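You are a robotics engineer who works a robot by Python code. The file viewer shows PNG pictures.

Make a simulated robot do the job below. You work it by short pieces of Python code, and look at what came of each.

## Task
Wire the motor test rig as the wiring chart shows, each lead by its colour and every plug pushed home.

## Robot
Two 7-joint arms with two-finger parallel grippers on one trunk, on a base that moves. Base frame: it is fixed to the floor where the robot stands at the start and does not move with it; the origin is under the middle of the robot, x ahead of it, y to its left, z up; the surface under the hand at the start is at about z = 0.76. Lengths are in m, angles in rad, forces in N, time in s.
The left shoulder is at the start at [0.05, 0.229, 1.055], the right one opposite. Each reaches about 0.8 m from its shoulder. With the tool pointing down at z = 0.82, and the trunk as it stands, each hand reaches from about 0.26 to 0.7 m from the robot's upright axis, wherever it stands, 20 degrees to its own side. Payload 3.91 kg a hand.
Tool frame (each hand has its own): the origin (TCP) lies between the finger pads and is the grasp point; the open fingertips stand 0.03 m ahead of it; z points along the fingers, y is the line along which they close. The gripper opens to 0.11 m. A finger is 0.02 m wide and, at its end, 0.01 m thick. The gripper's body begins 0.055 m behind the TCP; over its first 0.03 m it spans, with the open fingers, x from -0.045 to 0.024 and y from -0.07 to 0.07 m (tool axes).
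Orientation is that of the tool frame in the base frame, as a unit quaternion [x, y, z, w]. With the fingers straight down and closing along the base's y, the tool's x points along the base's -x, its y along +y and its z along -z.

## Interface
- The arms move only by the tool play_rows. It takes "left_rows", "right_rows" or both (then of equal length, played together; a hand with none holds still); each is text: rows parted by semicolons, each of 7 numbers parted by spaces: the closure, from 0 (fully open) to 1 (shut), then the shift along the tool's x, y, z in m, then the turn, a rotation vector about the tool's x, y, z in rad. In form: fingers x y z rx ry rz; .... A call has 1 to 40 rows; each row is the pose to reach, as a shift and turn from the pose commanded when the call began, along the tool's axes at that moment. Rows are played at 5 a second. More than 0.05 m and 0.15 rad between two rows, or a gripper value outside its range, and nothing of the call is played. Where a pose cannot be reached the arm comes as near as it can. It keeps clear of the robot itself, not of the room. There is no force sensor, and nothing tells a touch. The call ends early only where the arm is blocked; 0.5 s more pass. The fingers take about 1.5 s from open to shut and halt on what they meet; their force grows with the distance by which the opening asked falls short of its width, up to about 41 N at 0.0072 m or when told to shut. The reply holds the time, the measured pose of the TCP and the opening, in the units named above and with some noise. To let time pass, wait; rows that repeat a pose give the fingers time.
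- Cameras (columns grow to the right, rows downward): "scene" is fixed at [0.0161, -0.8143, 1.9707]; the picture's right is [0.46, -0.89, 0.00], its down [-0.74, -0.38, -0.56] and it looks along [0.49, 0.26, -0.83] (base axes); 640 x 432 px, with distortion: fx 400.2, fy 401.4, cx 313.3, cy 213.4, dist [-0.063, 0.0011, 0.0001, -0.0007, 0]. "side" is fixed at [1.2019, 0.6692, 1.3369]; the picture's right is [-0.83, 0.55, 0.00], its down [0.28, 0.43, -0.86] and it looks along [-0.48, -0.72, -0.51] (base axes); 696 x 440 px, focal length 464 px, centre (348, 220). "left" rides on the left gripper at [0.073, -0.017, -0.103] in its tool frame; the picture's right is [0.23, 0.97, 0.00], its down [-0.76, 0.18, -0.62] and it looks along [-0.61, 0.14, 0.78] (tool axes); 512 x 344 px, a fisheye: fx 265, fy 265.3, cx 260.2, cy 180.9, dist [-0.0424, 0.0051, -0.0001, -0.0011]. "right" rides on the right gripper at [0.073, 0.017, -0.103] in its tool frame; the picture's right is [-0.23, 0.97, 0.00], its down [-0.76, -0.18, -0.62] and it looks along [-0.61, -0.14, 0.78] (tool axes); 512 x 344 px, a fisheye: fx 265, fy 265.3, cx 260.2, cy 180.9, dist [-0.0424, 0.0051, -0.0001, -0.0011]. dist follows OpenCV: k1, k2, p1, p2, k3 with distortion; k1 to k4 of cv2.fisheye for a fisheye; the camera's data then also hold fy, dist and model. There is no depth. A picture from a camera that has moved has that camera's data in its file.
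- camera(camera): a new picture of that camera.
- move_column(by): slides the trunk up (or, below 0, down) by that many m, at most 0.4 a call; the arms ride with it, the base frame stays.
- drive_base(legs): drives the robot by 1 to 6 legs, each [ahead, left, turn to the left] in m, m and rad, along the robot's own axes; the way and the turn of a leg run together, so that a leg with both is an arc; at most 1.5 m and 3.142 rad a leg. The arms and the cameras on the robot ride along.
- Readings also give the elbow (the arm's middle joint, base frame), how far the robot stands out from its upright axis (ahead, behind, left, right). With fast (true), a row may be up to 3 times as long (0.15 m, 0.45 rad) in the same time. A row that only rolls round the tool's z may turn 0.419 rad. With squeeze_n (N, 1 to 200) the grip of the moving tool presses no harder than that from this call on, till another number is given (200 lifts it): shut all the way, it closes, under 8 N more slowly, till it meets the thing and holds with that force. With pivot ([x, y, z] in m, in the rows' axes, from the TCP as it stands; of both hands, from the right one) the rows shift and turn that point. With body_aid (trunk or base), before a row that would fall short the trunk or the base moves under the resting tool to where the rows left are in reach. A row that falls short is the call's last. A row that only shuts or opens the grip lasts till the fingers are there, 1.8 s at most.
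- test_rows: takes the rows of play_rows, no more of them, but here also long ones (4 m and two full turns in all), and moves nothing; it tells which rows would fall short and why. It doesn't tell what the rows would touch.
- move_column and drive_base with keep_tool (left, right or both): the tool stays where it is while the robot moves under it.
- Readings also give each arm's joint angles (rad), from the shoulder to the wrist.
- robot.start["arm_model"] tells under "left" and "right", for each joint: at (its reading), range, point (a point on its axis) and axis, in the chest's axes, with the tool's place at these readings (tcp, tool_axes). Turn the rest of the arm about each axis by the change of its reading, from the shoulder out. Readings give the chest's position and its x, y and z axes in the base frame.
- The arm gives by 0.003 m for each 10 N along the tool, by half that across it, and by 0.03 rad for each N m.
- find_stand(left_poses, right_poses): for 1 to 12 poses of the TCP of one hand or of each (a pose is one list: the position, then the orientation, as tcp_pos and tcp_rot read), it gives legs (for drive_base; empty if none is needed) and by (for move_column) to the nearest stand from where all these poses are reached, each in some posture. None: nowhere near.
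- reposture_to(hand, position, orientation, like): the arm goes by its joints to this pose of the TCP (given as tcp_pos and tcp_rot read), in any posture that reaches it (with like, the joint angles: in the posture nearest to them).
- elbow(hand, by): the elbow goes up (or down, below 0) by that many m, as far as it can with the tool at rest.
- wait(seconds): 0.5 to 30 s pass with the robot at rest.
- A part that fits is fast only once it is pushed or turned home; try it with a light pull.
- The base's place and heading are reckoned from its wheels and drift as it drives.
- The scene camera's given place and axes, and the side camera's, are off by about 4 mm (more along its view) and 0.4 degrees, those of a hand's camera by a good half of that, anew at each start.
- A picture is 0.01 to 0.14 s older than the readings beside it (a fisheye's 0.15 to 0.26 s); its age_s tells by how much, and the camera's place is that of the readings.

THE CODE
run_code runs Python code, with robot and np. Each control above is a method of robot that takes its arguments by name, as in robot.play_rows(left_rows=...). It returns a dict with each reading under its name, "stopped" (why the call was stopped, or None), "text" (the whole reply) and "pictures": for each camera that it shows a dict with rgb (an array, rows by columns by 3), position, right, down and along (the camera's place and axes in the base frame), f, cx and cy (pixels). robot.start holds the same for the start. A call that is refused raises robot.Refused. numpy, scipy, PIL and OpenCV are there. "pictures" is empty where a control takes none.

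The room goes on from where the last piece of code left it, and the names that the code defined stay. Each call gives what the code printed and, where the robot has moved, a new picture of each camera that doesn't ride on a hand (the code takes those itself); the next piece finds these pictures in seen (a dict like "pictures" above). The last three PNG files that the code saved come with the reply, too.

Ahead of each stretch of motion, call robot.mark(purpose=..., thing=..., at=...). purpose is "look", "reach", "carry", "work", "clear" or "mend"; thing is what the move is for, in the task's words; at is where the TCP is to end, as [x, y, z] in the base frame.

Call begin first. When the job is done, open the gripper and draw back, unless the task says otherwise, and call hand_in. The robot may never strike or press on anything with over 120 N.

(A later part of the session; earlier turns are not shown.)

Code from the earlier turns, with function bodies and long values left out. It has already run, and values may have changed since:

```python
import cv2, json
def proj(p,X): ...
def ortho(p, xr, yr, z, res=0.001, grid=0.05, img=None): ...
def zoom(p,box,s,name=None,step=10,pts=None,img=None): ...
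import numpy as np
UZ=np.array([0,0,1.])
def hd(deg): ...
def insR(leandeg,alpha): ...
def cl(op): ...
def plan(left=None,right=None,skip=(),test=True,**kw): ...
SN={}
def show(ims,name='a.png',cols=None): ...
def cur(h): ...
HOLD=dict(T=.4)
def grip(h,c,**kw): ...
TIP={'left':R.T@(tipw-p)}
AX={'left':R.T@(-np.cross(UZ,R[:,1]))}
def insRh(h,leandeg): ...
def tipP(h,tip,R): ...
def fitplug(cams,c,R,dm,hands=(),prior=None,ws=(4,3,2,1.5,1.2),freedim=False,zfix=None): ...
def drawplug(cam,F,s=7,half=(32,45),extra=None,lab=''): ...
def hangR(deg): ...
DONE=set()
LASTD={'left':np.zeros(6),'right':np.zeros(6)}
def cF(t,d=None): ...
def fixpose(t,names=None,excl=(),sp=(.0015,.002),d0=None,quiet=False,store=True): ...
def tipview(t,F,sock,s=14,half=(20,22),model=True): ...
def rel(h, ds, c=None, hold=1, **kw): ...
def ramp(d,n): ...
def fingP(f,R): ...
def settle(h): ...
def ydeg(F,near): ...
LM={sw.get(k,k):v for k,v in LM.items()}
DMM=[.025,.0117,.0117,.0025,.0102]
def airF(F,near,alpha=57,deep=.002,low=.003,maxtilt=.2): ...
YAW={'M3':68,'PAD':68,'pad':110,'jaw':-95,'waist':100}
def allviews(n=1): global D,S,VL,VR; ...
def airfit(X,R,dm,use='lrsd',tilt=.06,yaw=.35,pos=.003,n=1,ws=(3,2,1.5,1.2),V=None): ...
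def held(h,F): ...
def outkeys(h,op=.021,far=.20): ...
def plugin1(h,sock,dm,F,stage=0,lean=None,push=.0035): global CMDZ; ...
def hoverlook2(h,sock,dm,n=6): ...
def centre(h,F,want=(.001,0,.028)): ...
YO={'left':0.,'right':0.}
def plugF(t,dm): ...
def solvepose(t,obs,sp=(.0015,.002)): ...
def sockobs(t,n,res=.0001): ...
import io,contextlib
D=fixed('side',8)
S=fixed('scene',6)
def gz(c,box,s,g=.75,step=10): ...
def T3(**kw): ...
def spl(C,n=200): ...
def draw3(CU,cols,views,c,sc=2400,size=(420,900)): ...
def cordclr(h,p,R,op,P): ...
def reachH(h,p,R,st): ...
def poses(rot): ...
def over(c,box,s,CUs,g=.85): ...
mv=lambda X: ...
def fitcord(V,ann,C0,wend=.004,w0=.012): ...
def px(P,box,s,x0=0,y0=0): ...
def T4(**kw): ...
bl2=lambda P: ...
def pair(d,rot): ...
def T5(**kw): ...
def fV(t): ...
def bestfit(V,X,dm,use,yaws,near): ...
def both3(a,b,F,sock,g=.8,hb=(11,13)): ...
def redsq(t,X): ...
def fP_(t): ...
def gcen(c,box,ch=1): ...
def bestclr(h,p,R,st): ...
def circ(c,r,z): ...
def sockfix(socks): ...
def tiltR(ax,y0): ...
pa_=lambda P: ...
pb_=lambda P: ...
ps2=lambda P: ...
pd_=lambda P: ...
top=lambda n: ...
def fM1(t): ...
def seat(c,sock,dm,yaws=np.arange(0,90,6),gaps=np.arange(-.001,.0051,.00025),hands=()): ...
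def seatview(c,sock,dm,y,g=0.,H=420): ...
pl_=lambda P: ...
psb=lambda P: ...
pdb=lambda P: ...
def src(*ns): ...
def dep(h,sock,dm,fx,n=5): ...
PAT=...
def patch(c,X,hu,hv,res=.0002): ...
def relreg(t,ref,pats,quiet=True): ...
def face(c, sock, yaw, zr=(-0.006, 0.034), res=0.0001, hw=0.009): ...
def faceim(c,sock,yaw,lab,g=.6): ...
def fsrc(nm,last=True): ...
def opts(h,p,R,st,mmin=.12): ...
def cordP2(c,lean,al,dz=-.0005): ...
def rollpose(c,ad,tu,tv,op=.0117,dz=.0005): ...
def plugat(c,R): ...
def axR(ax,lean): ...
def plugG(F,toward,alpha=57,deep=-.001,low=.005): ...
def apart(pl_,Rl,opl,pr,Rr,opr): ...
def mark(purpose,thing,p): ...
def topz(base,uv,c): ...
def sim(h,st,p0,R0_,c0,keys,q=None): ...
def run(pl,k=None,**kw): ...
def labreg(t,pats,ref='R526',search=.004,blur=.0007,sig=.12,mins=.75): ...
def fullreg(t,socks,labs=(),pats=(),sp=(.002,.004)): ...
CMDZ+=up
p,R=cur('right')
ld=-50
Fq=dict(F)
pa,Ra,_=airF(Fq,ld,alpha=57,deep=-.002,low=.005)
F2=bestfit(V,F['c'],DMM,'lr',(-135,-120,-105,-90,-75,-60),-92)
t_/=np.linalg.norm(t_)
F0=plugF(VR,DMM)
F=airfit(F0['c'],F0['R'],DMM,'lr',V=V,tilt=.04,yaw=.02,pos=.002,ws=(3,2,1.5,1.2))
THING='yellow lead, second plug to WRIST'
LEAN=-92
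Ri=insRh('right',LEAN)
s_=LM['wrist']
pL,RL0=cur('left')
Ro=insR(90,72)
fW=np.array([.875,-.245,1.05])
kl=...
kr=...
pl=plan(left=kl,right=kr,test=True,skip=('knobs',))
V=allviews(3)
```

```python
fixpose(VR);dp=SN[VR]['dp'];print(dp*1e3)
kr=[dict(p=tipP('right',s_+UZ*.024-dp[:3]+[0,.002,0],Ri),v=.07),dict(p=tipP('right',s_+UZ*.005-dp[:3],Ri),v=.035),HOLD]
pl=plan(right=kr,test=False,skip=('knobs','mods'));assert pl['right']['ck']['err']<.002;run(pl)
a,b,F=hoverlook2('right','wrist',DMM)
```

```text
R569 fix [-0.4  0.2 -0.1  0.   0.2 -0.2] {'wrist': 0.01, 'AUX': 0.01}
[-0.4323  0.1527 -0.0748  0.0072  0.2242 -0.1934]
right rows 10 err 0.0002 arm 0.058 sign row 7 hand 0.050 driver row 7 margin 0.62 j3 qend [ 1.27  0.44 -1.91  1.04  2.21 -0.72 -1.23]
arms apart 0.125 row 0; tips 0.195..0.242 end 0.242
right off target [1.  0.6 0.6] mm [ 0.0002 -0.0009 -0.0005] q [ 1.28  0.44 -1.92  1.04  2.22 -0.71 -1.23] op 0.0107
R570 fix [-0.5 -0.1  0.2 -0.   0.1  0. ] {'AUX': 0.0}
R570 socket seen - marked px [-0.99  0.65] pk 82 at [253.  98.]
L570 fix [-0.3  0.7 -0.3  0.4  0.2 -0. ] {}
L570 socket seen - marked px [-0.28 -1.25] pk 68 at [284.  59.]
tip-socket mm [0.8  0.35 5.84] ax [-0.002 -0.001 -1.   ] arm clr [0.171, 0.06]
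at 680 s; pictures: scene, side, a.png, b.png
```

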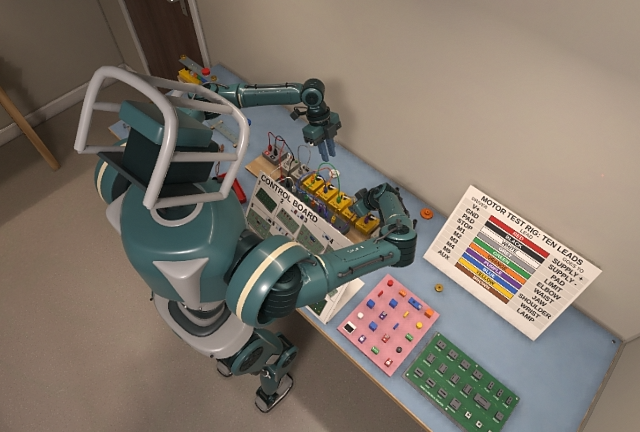

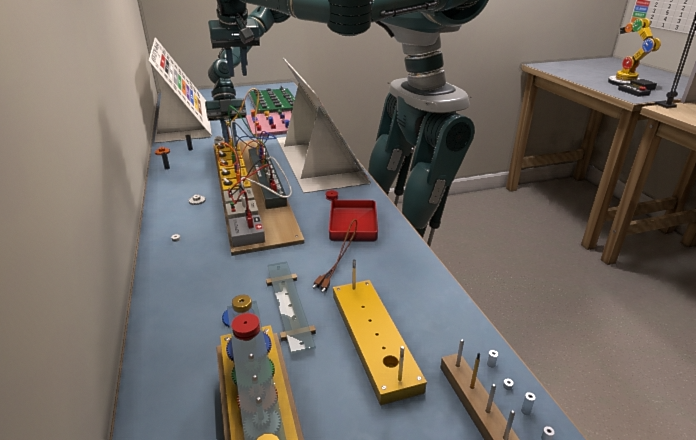

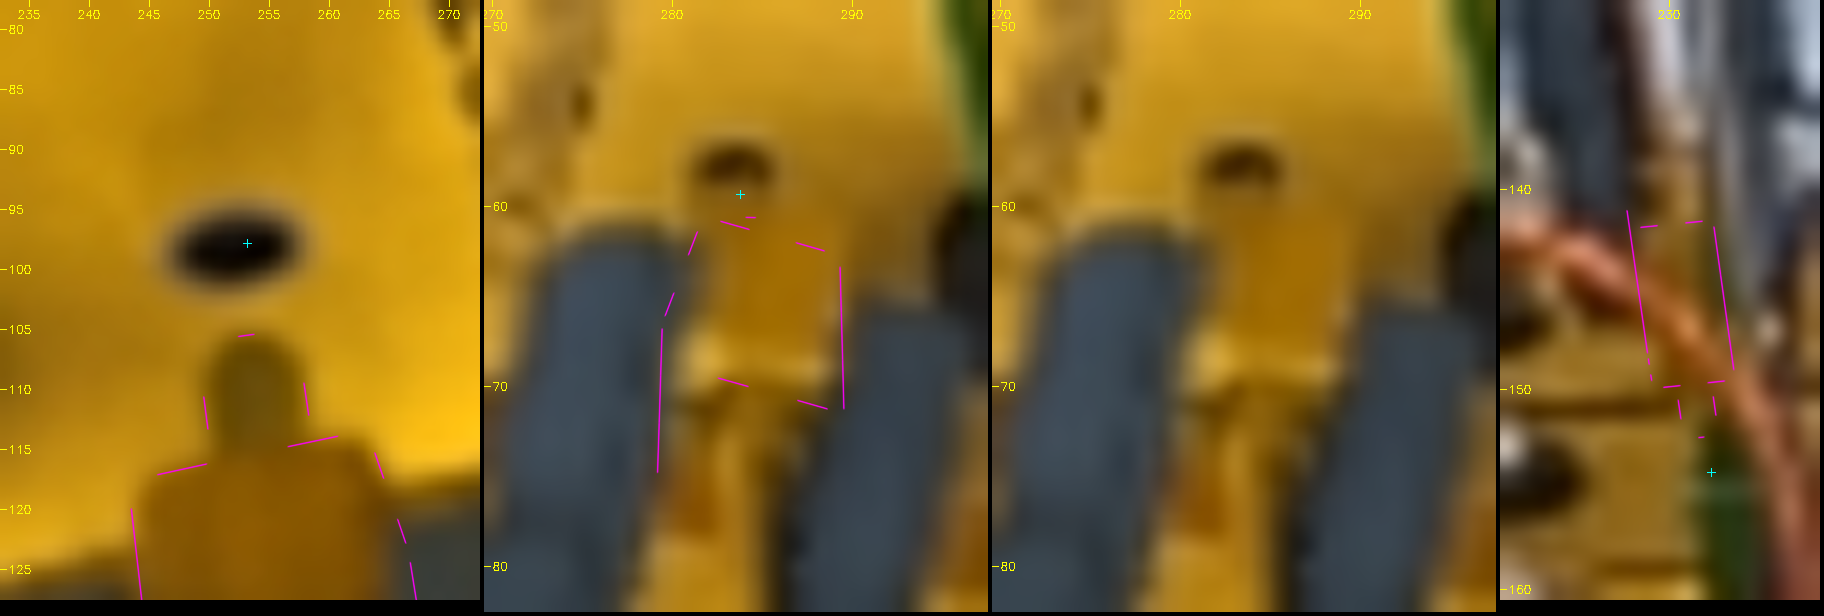

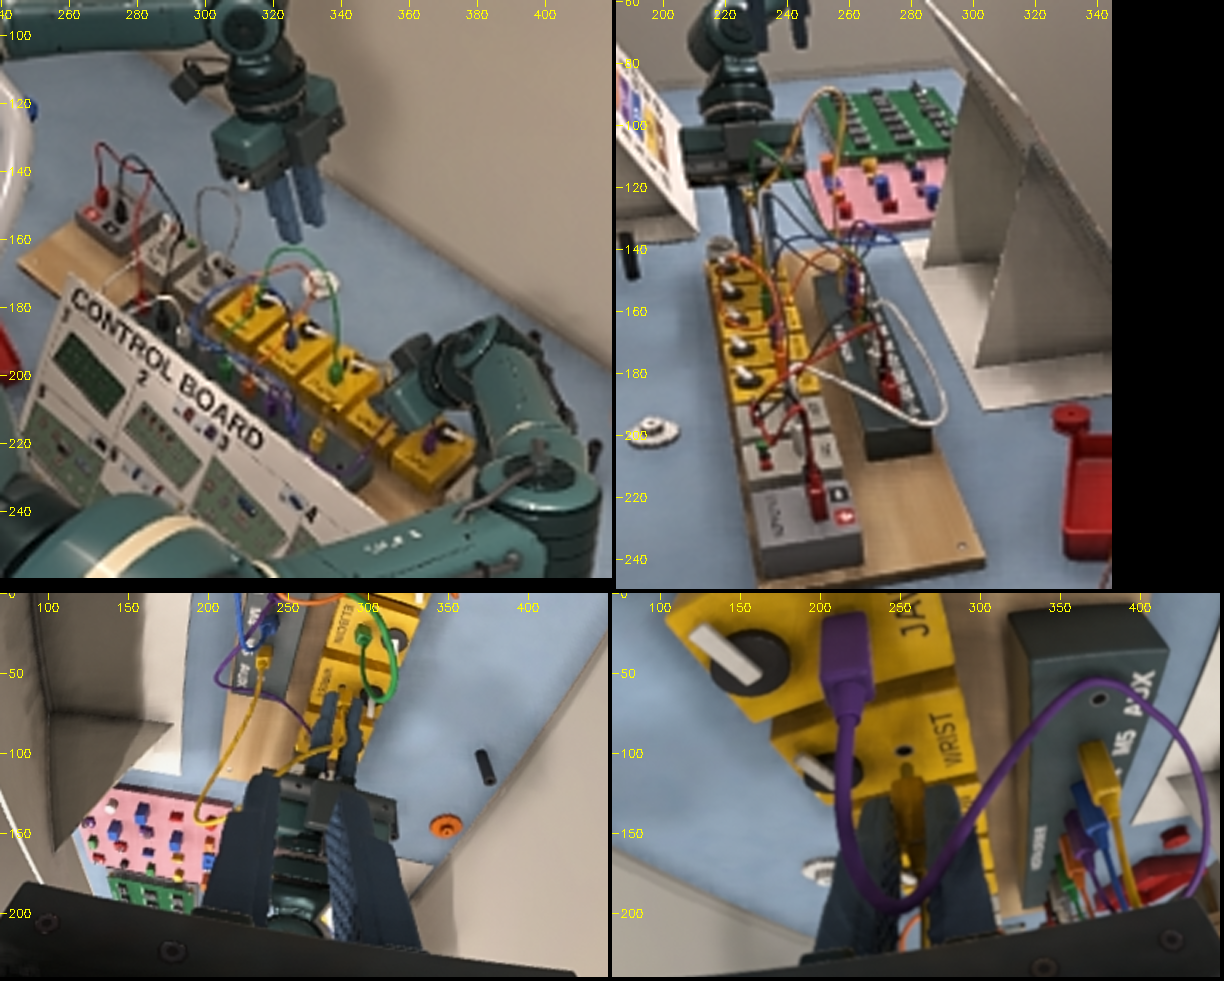

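```python
for it in range(2):
    with contextlib.redirect_stdout(io.StringIO()) as o: solvepose(a,[sockobs(a,n) for n in('wrist','AUX')])
print(o.getvalue())
F=plugF(a,DMM);e=F['tip']-LM['wrist'];print(e*1e3)
def closein(h,sock,dm,F,fx,H=.0016):
    global CMDZ
    e=F['tip']-LM[sock];mark('work',THING,cur(h)[0]-UZ*(e[2]+dm[4]))
    rel(h,ramp(-e+UZ*H,2),hold=1);CMDZ=H
    t,F,e=dep(h,sock,dm,fx);im=tipview(t,F,sock,9,(22,25));lat=-e*[1,1,0]
    if np.hypot(*e[:2])>.0018: show([im]);print('far off');return t,F,False
    rel(h,[lat*.8,lat-UZ*(e[2]+.0003),lat-UZ*(e[2]+.003),lat-UZ*(e[2]+.0055)],hold=2);CMDZ=-.0055
    t,F,e=dep(h,sock,dm,fx);show([im,tipview(t,F,sock,9,(22,25))],'b.png')
    return t,F,bool(e[2]<-.0021 and np.hypot(*e[:2])<.0016)
fx=sockfix(['AUX']);fx2=lambda t:(SN[t].__setitem__('dp',LASTD['right'].copy()),fullreg(t,['AUX']+(['wrist'] if (plugF(t,DMM)['tip']-LM['wrist'])[2]>.003 else []),pats=['WRl']))
t,F,ok=closein('right','wrist',DMM,F,fx2)
if ok: a,F,ok=plugin1('right','wrist',DMM,F,stage=1,fix=fx2,push=.005)
```

```text
R570 wrist socket off mm [0.02 0.08]
R570 AUX socket off mm [ 0.01 -0.07]
R570 [-0.9  0.8 -0.8 -0.1  1.4 -1.1] [[-0.01, -0.08], [0.0, 0.08]]

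[0.3285 1.2588 4.8599]
right moved [-1.1 -1.6 -3.3] asked [-0.3 -1.3 -3.3] op 0.0107 t 680.3
R571 tip [-0.11 -0.7   3.09] cmd 1.6 force ~5 N
right moved [ 2.2  1.  -4.7] asked [ 0.1  0.7 -8.6] op 0.0107 t 681.6
R572 tip [ 0.5  -1.1  -2.66] cmd -5.5 force ~9 N
right moved [-1.8 -0.3 -6.7] asked [ -0.2   0.6 -12.5] op 0.0107 t 682.9
R573 AUX socket off mm [0. 0.] | R573 [-0.5 -0.4 -0.2 -0.1  0.   0.1] [[0.0, -0.0]] | 
home tip-socket mm [ 0.23 -0.68 -9.17] ax [-0.     0.003 -1.   ]
NOT HOME
at 683 s; pictures: scene, side, b.png, a.png
```

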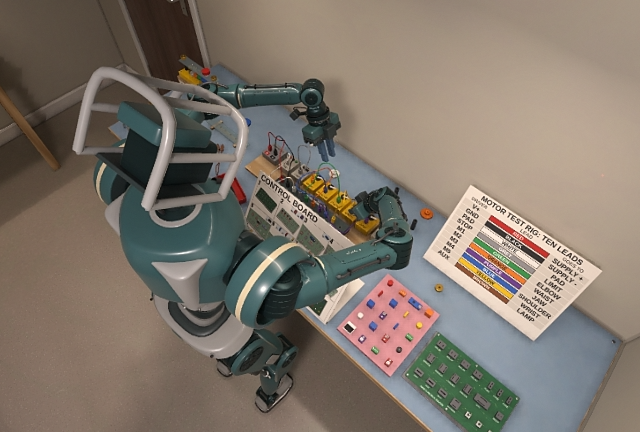

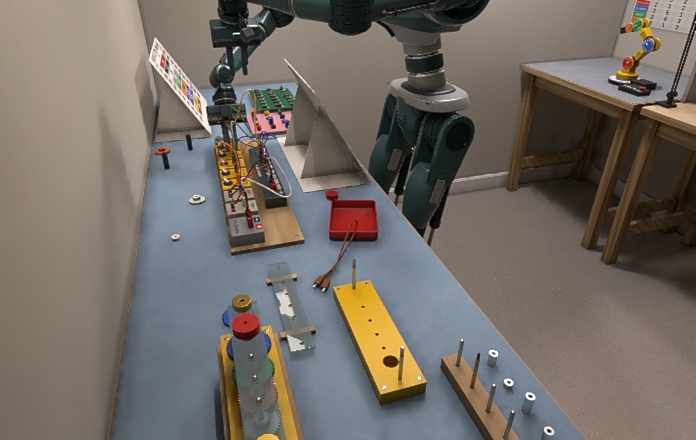

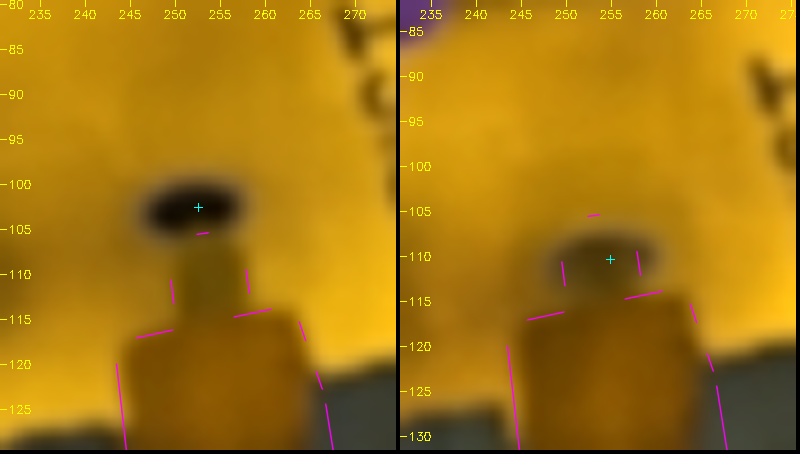

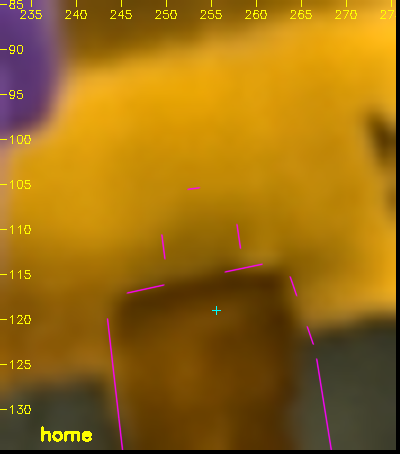

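```python
e=F['tip']-LM['wrist'];z0=e[2];a0=a
up=(e[2]-CMDZ)+.0017;rel('right',ramp([0,0,up],4),hold=2);CMDZ+=up
t,F,e=dep('right','wrist',DMM,fx2);print('HOLDS' if e[2]-z0<.0007 else 'moved')
show([faceim(cF(t_),'wrist',-92,t_) for t_ in(a0,t)]+[faceim(cF(t),'jaw',-102,'jaw'),faceim(cF(t),'M5',-82,'M5'),faceim(cF(t),'M4',22,'M4'),faceim(cF(t),'M3',68,'M3')])
show([zoom(SN[t],(100,0,450,230),3.4,None,50)],'b.png')
```

```text
right moved [-0.1  0.5  0.3] asked [ 0.   0.  10.6] op 0.0107 t 684.2
R574 tip [ 0.39 -0.74 -9.05] cmd -7.5 force ~-5 N
HOLDS
at 684 s; pictures: scene, side, a.png, b.png
```

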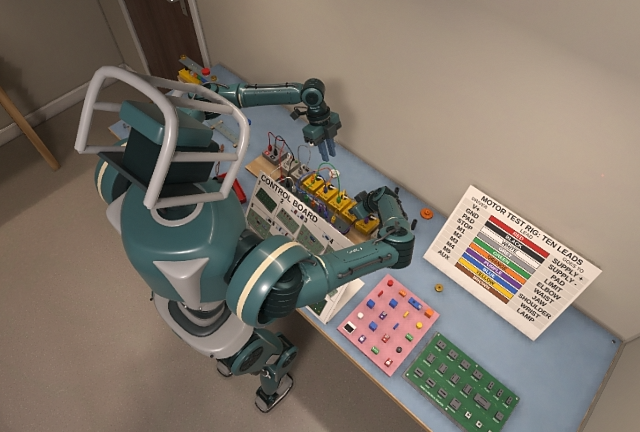

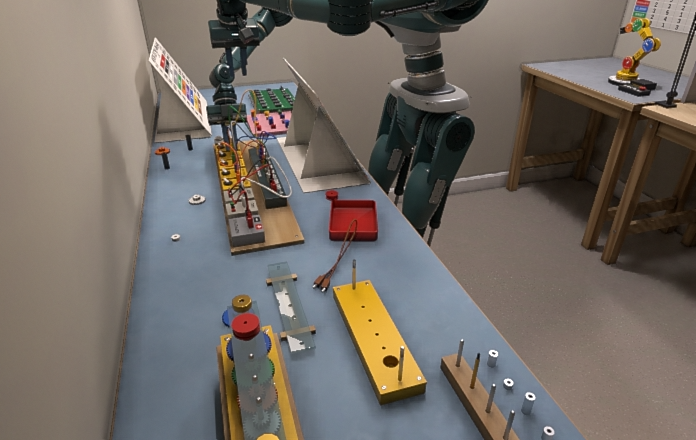

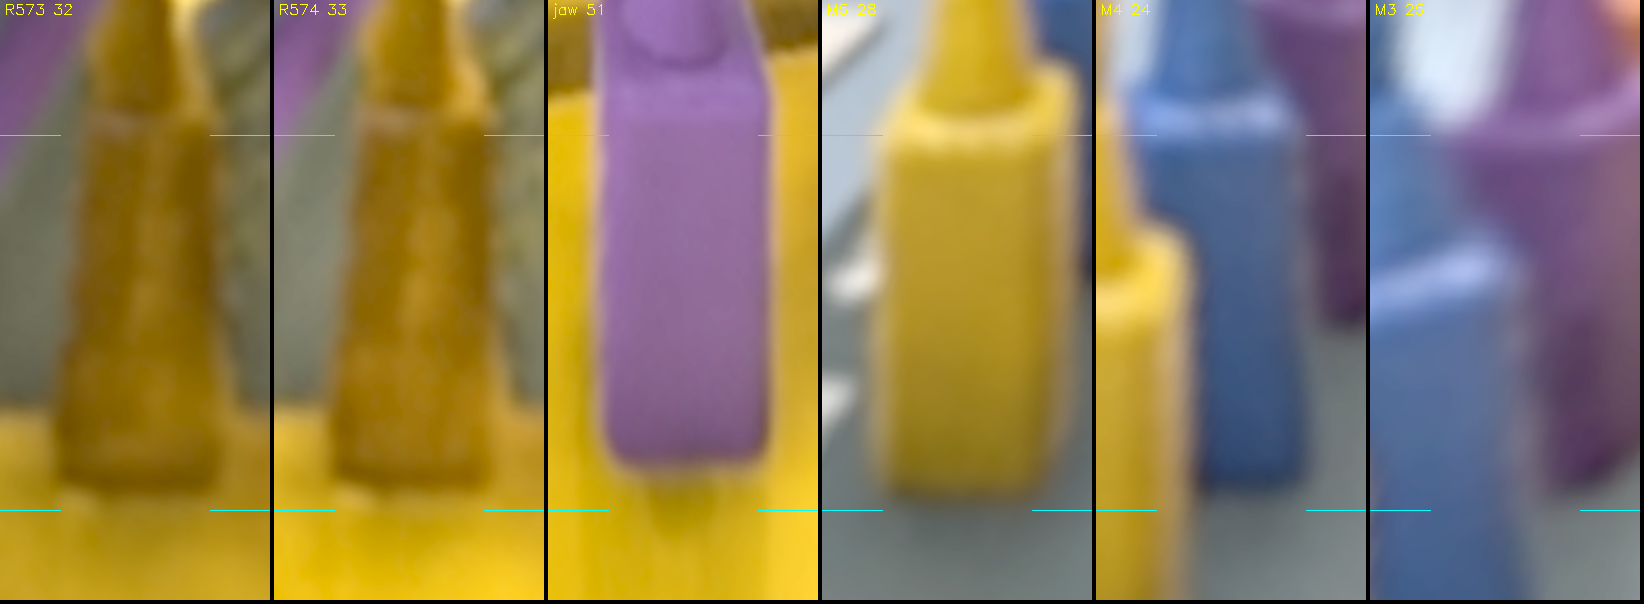

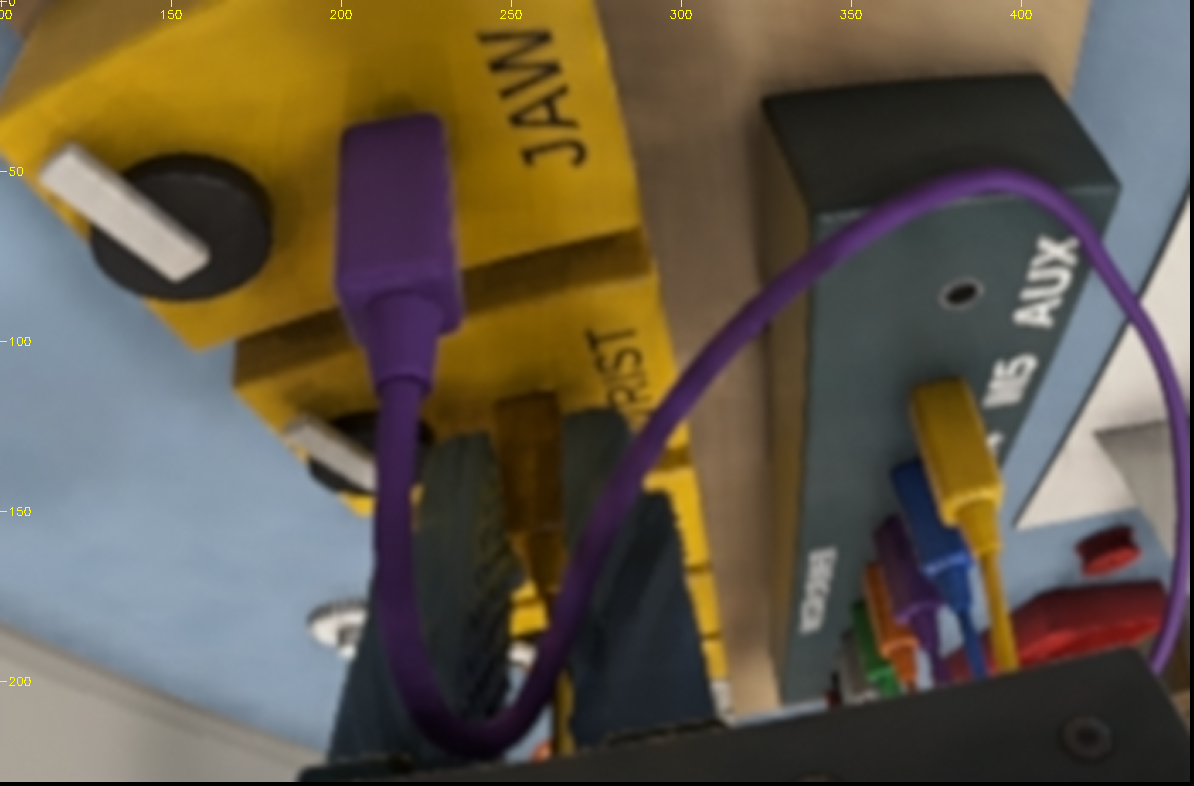

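```python
DONE.add('wrist');YAW['wrist']=-92
def sockreg(t,socks):
    SN[t].setdefault('dp',np.zeros(6))
    for it in range(3):
        with contextlib.redirect_stdout(io.StringIO()) as o: solvepose(t,[sockobs(t,n) for n in socks],sp=(.002,.004))
    print(o.getvalue().strip().split('\n')[-1])
sockreg('R528',['wrist','jaw','M5','AUX']);sockreg('R537',['lamp','jaw','M5','AUX'])
REF={n:'R526' for n in PAT}
def addpat(n,X,hu,hv,ref): PAT[n]=(np.array(X,float),hu,hv);REF[n]=ref
addpat('JAl',LM['jaw']+[-.017,0,0],.006,.014,'R528');addpat('AUXl',LM['AUX']+[-.0172,0,0],.006,.014,'R528');addpat('WRr',LM['wrist']+[-.017,-.009,0],.006,.01,'R526');addpat('M5r',LM['M5']+[-.0172,-.002,0],.006,.009,'R526')
def fullreg(t,socks,pats=(),sp=(.002,.004),mins=.75,quiet=False):
    SN[t].setdefault('dp',np.zeros(6))
    for it in range(3):
        with contextlib.redirect_stdout(io.StringIO()) as o:
            ob=[sockobs(t,n) for n in socks]
            for n in pats:
                X,hu,hv=PAT[n];c=cF(t);pxm=c['f']/np.linalg.norm(X-c['position'])*.001
                A=patch(cF(REF[n]),X,hu,hv);A=cv2.GaussianBlur(A,(0,0),max(.3,.5/pxm/.2-1));B=patch(c,X,hu+.003,hv+.003);m=cv2.matchTemplate(B,A,cv2.TM_CCOEFF_NORMED);i,j=np.unravel_index(m.argmax(),m.shape)
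                if m.max()>mins and 0<i<m.shape[0]-1 and 0<j<m.shape[1]-1:
                    di=.5*(m[i-1,j]-m[i+1,j])/(m[i-1,j]-2*m[i,j]+m[i+1,j]);dj=.5*(m[i,j-1]-m[i,j+1])/(m[i,j-1]-2*m[i,j]+m[i,j+1])
                    ob.append((X,proj(c,X+[.003-(i+di)*.0002,.003-(j+dj)*.0002,0]),.15))
                print(n,round(float(m.max()),2))
            if ob: solvepose(t,ob,sp=sp)
    if not quiet: print(o.getvalue().replace('\n',' | '))
for t_ in('R570','R573','R574'): fullreg(t_,['AUX']+(['wrist'] if t_=='R570' else []),['JAl','AUXl','WRr','M5r'])
print([((plugF(t_,DMM)['tip']-LM['wrist'])*1e3).round(2) for t_ in('R573','R574')])
show([faceim(cF(t),'wrist',-92,'wrist'),faceim(cF(t),'jaw',-102,'jaw'),faceim(cF('R570'),'jaw',-102,'jaw570'),faceim(cF(t),'M5',-82,'M5'),faceim(cF(t),'M4',22,'M4'),faceim(cF(t),'M3',68,'M3')])
show([ortho(cF(t),(.79,.96),(-.43,-.26),.802,.0002,.02),ortho(cF('R528'),(.79,.96),(-.43,-.26),.802,.0002,.02)],'b.png')
```

```text
R528 [-0.8 -0.9  0.1 -0.9 -1.5  2. ] [[-0.01, 0.01], [-0.01, 0.01], [0.01, -0.0], [0.02, -0.02]]
R537 [-1.4 -0.3  0.4 -2.2 -0.6  1.1] [[-0.07, 0.01], [0.15, -0.02], [-0.13, 0.02], [0.05, -0.01]]
R570 AUX socket off mm [0.03 0.01] | R570 wrist socket off mm [-0.02  0.17] | JAl 0.33 | AUXl 0.84 | WRr 0.81 | M5r 0.87 | R570 [-1.1  0.9 -0.8  0.2 -1.3 -4.3] [[0.05, -0.01], [-0.11, -0.15], [0.03, -0.14], [0.14, 0.18], [-0.13, 0.11]] | 
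R573 AUX socket off mm [-0.03  0.06] | JAl 0.84 | AUXl 0.96 | WRr 0.48 | M5r 0.83 | R573 [-0.5 -0.8  0.1  0.8 -1.3 -1.6] [[-0.04, -0.05], [0.02, 0.03], [0.13, -0.12], [-0.12, 0.15]] | 
R574 AUX socket off mm [-0.06  0.01] | JAl 0.81 | AUXl 0.97 | WRr 0.5 | M5r 0.84 | R574 [-0.7 -0.4 -0.5  1.1  0.1 -4.8] [[-0.1, -0.01], [0.03, 0.0], [0.17, -0.1], [-0.12, 0.11]] | 
[array([ 0.35, -1.03, -8.87]), array([ 0.21, -0.73, -9.3 ])]
at 684 s; pictures: a.png, b.png
```

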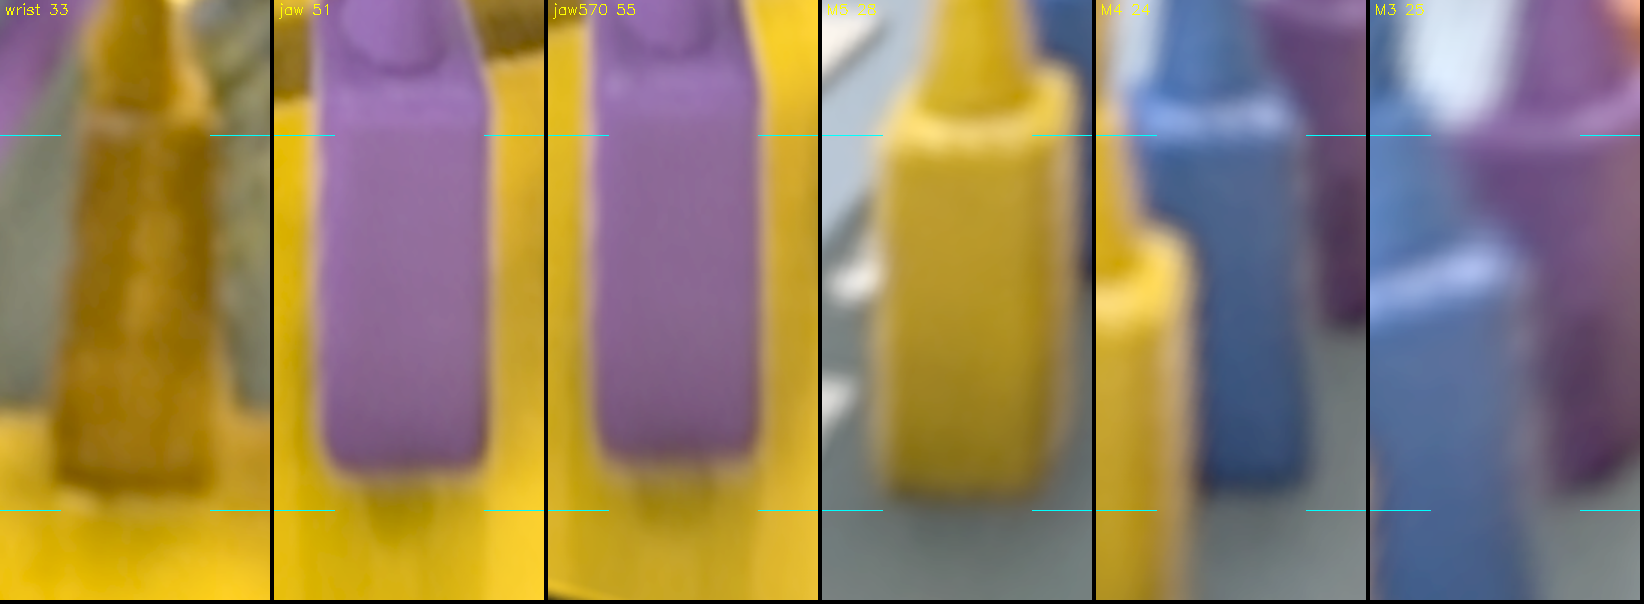

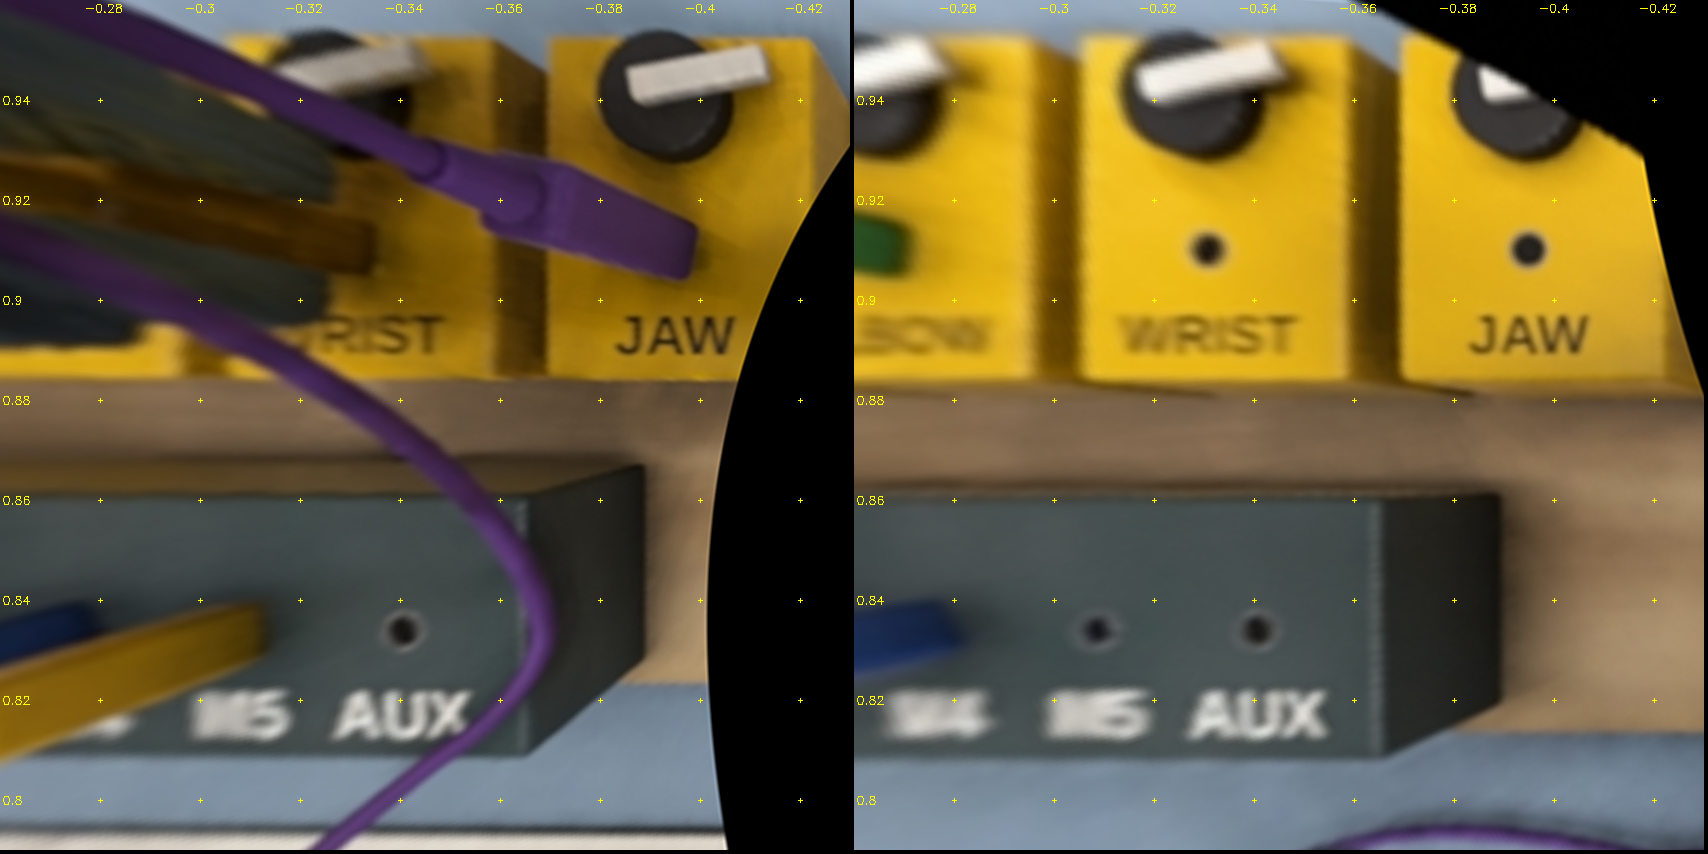

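```python
for t_,so,pa_s in(('R539',['lamp','AUX','M5'],['JAl']),('R540',['lamp','AUX','M5'],['JAl']),('R541',['lamp','wrist','AUX'],['JAl','WRl']),('R558',['wrist','AUX','M5'],['JAl','WRl']),('R562',['wrist','AUX'],['JAl','WRl'])):
    fullreg(t_,so,pa_s)
print([proj(cF(t_),LM['jaw']).round() for t_ in('R558','R562','R569')])
show([faceim(cF(t_),'jaw',-102,t_) for t_ in('R539','R540','R541','R574','R558')]+[faceim(cF('L541'),'jaw',-102,'L541')])
```

```text
R539 lamp socket off mm [-0.01 -0.01] | R539 AUX socket off mm [0.14 0.08] | R539 M5 socket off mm [-0.17 -0.02] | JAl 0.32 | R539 [-2.3  0.  -0.1 -2.9 -1.4 -1.6] [[0.0, 0.02], [0.17, -0.07], [-0.18, 0.05]] | 
R540 lamp socket off mm [ 0. -0.] | R540 AUX socket off mm [-0.05  0.03] | R540 M5 socket off mm [ 0.07 -0.03] | JAl 0.33 | R540 [-1.4  0.3 -2.  -0.2 -0.4  1.7] [[0.0, -0.0], [-0.06, -0.0], [0.07, -0.01]] | 
R541 lamp socket off mm [-0.06  0.02] | R541 wrist socket off mm [0.01 0.12] | R541 AUX socket off mm [-0.03  0.12] | JAl 0.76 | WRl 0.77 | R541 [-0.4 -0.7  1.1  0.  -1.1  2. ] [[-0.07, 0.01], [-0.02, -0.05], [-0.04, -0.05], [0.14, -0.03], [-0.01, 0.11]] | 
R558 wrist socket off mm [-0.02  0.07] | R558 AUX socket off mm [-0.01  0.03] | R558 M5 socket off mm [-0.01 -0.02] | JAl 0.61 | WRl 0.89 | R558 [-1.2  0.9 -0.9  0.9  0.5 -0.3] [[-0.07, -0.05], [-0.02, -0.03], [-0.01, 0.02], [0.1, 0.06]] | 
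R562 wrist socket off mm [0.02 0.06] | R562 AUX socket off mm [-0.05 -0.  ] | JAl 0.95 | WRl 0.85 | R562 [-1.7 -0.9 -0.6  3.8  1.5  1.5] [[-0.02, -0.06], [-0.1, 0.02], [-0.05, -0.08], [0.18, 0.13]] | 
[array([80., 33.]), array([71., 56.]), array([208., -34.])]
at 684 s; pictures: a.png
```

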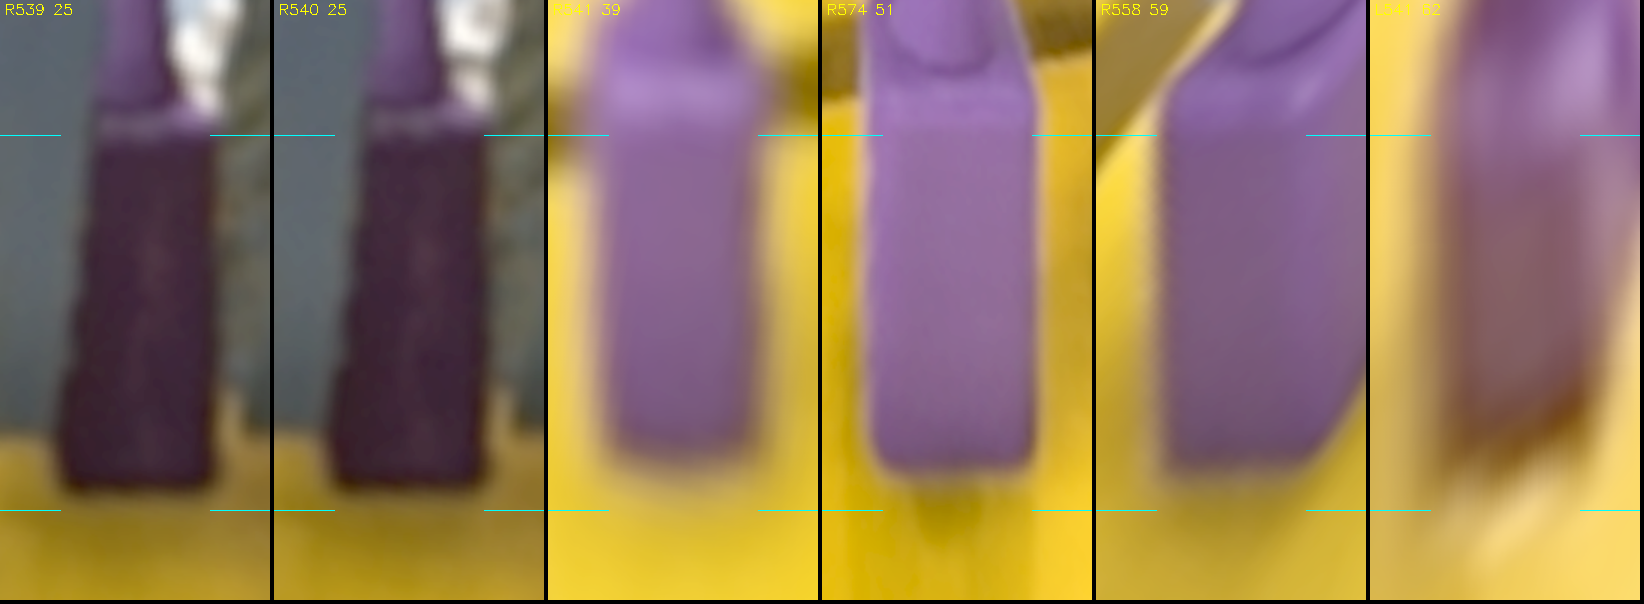

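```python
p,R=cur('right');mark('clear',THING,p-R[:,2]*.13)
pl=plan(right=outkeys('right',op=.022)[:2],test=False,skip=('knobs','mods'));run(pl)
V=allviews(8);t2=VR;SN[t2]['dp']=LASTD['right'].copy()
addpat('JAl2',LM['jaw']+[-.017,0,0],.006,.014,'R574');addpat('hubJ',LM['jaw']+[.027,0,0],.01,.012,'R574');addpat('AUXl2',LM['AUX']+[-.0172,0,0],.006,.011,'R574');addpat('M5l2',LM['M5']+[-.0172,0,0],.006,.01,'R574');addpat('WRt',LM['wrist']+[-.017,-.013,0],.006,.006,'R574')
fullreg(t2,['AUX'],['JAl2','AUXl2','M5l2','WRt'])
show([faceim(cF(t_),s_,y_,s_+t_) for s_,y_ in(('wrist',-92),('jaw',-102),('M5',-82)) for t_ in('R574',t2)])
```

```text
right rows 7 err 0.0002 arm 0.048 sign row 4 hand 0.032 driver row 5 margin 0.66 j3 qend [ 1.24  0.42 -1.9   1.    2.19 -0.7  -1.24]
arms apart 0.162 row 0; tips 0.255..0.256 end 0.256
right off target [ 0.7 -1.1 -0.1] mm [ 0.0076  0.0001 -0.0009] q [ 1.24  0.43 -1.89  1.01  2.19 -0.71 -1.24] op 0.0217
R575 AUX socket off mm [-0.04 -0.04] | JAl2 0.95 | AUXl2 0.8 | M5l2 0.99 | WRt 0.91 | R575 [-0.9  0.4  1.1  0.2 -1.4 -5.1] [[-0.08, 0.05], [0.08, -0.02], [0.07, -0.07], [0.01, -0.0], [-0.1, 0.05]] |
at 686 s; pictures: scene, side, a.png
```

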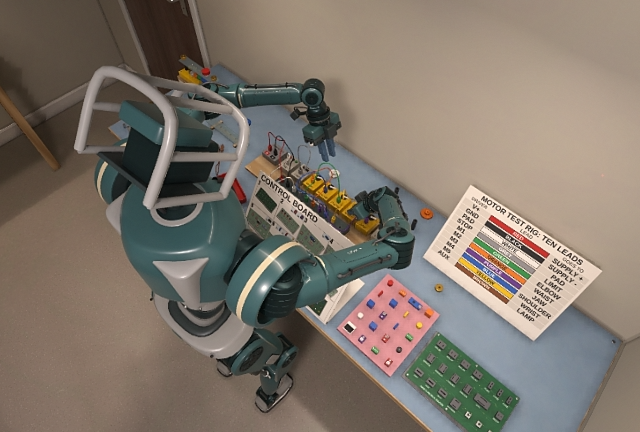

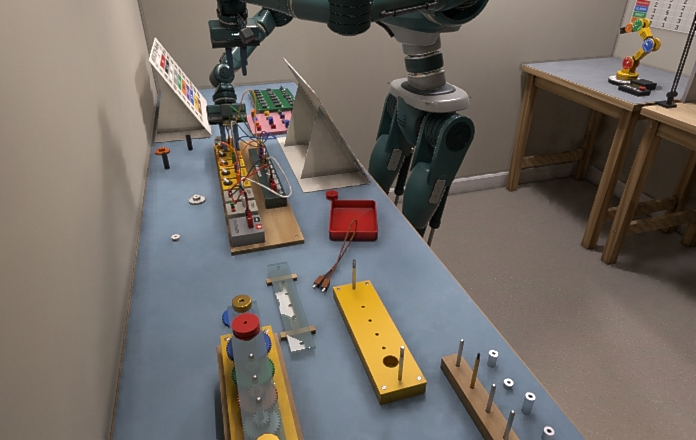

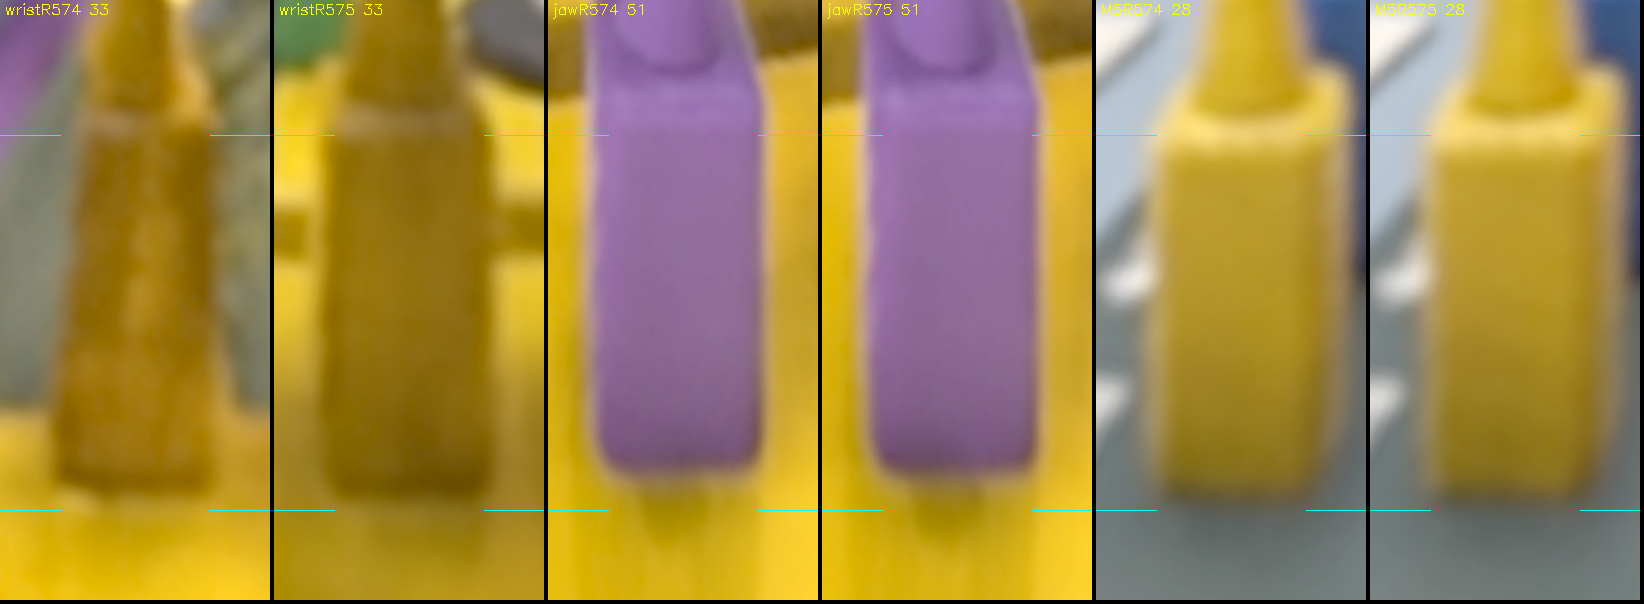

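```python
fullreg('R569',['wrist','AUX'],['WRl','M5l'],quiet=True);fullreg('R563',['wrist','AUX'],['JAl','WRl'],quiet=True)
def multifit(sock,yaw,tags,dm=DMM,lab=''):
    cams=[cF(t_) for t_ in tags];F_=fitplug(cams,LM[sock]+UZ*.0132,hangR(yaw),dm,(),prior=[.0006,.0006,.002,.02,.02,.06],ws=(2.5,1.8,1.4,1.2))
    b_=F_['c']+F_['ax']*dm[0]/2-LM[sock];print(sock,'front face centre mm',(b_*1e3).round(2),'ax',F_['ax'].round(3),'sd',(F_['sd'][:3]*1e3).round(2),'rms %.2f'%F_['rms'],[sum(m[0]==i for m in F_['M']) for i in range(len(cams))])
    ims=[]
    for c,t_ in zip(cams,tags):
        px_=c['f']/np.linalg.norm(F_['c']-c['position'])*.001;hf=(int(max(9,px_*15)),int(max(12,px_*19)))
        try: ims.append(drawplug(c,F_,round(190/hf[1],1),hf,lab=t_))
        except Exception as e: pass
    return F_,ims
Fj,i1=multifit('jaw',-102,['R541','R558','R562','R570','R574','R575'])
F5,i2=multifit('M5',-82,['R569','R570','R574','R575'])
F4,i3=multifit('M4',22,['R526','R528','R541','R574'])
Fe,i4=multifit('elbow',83,['R526','R528','R541','R558'])
show(i1+i2+i3+i4,cols=6)
```

```text
jaw front face centre mm [0.04 0.58 1.55] ax [ 0.014  0.015 -1.   ] sd [0.04 0.07 0.12] rms 0.28 [12, 13, 8, 11, 10, 9]
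M5 front face centre mm [ 0.28 -0.55  1.26] ax [-0.011 -0.031 -0.999] sd [0.13 0.35 0.23] rms 0.22 [13, 10, 12, 12]
M4 front face centre mm [-0.24  0.34  0.26] ax [ 0.015  0.    -1.   ] sd [0.07 0.11 0.15] rms 0.20 [12, 10, 12, 10]
elbow front face centre mm [ 0.27 -0.06  0.59] ax [ 0.019  0.04  -0.999] sd [0.09 0.12 0.12] rms 0.24 [15, 13, 11, 12]
at 686 s; pictures: a.png
```

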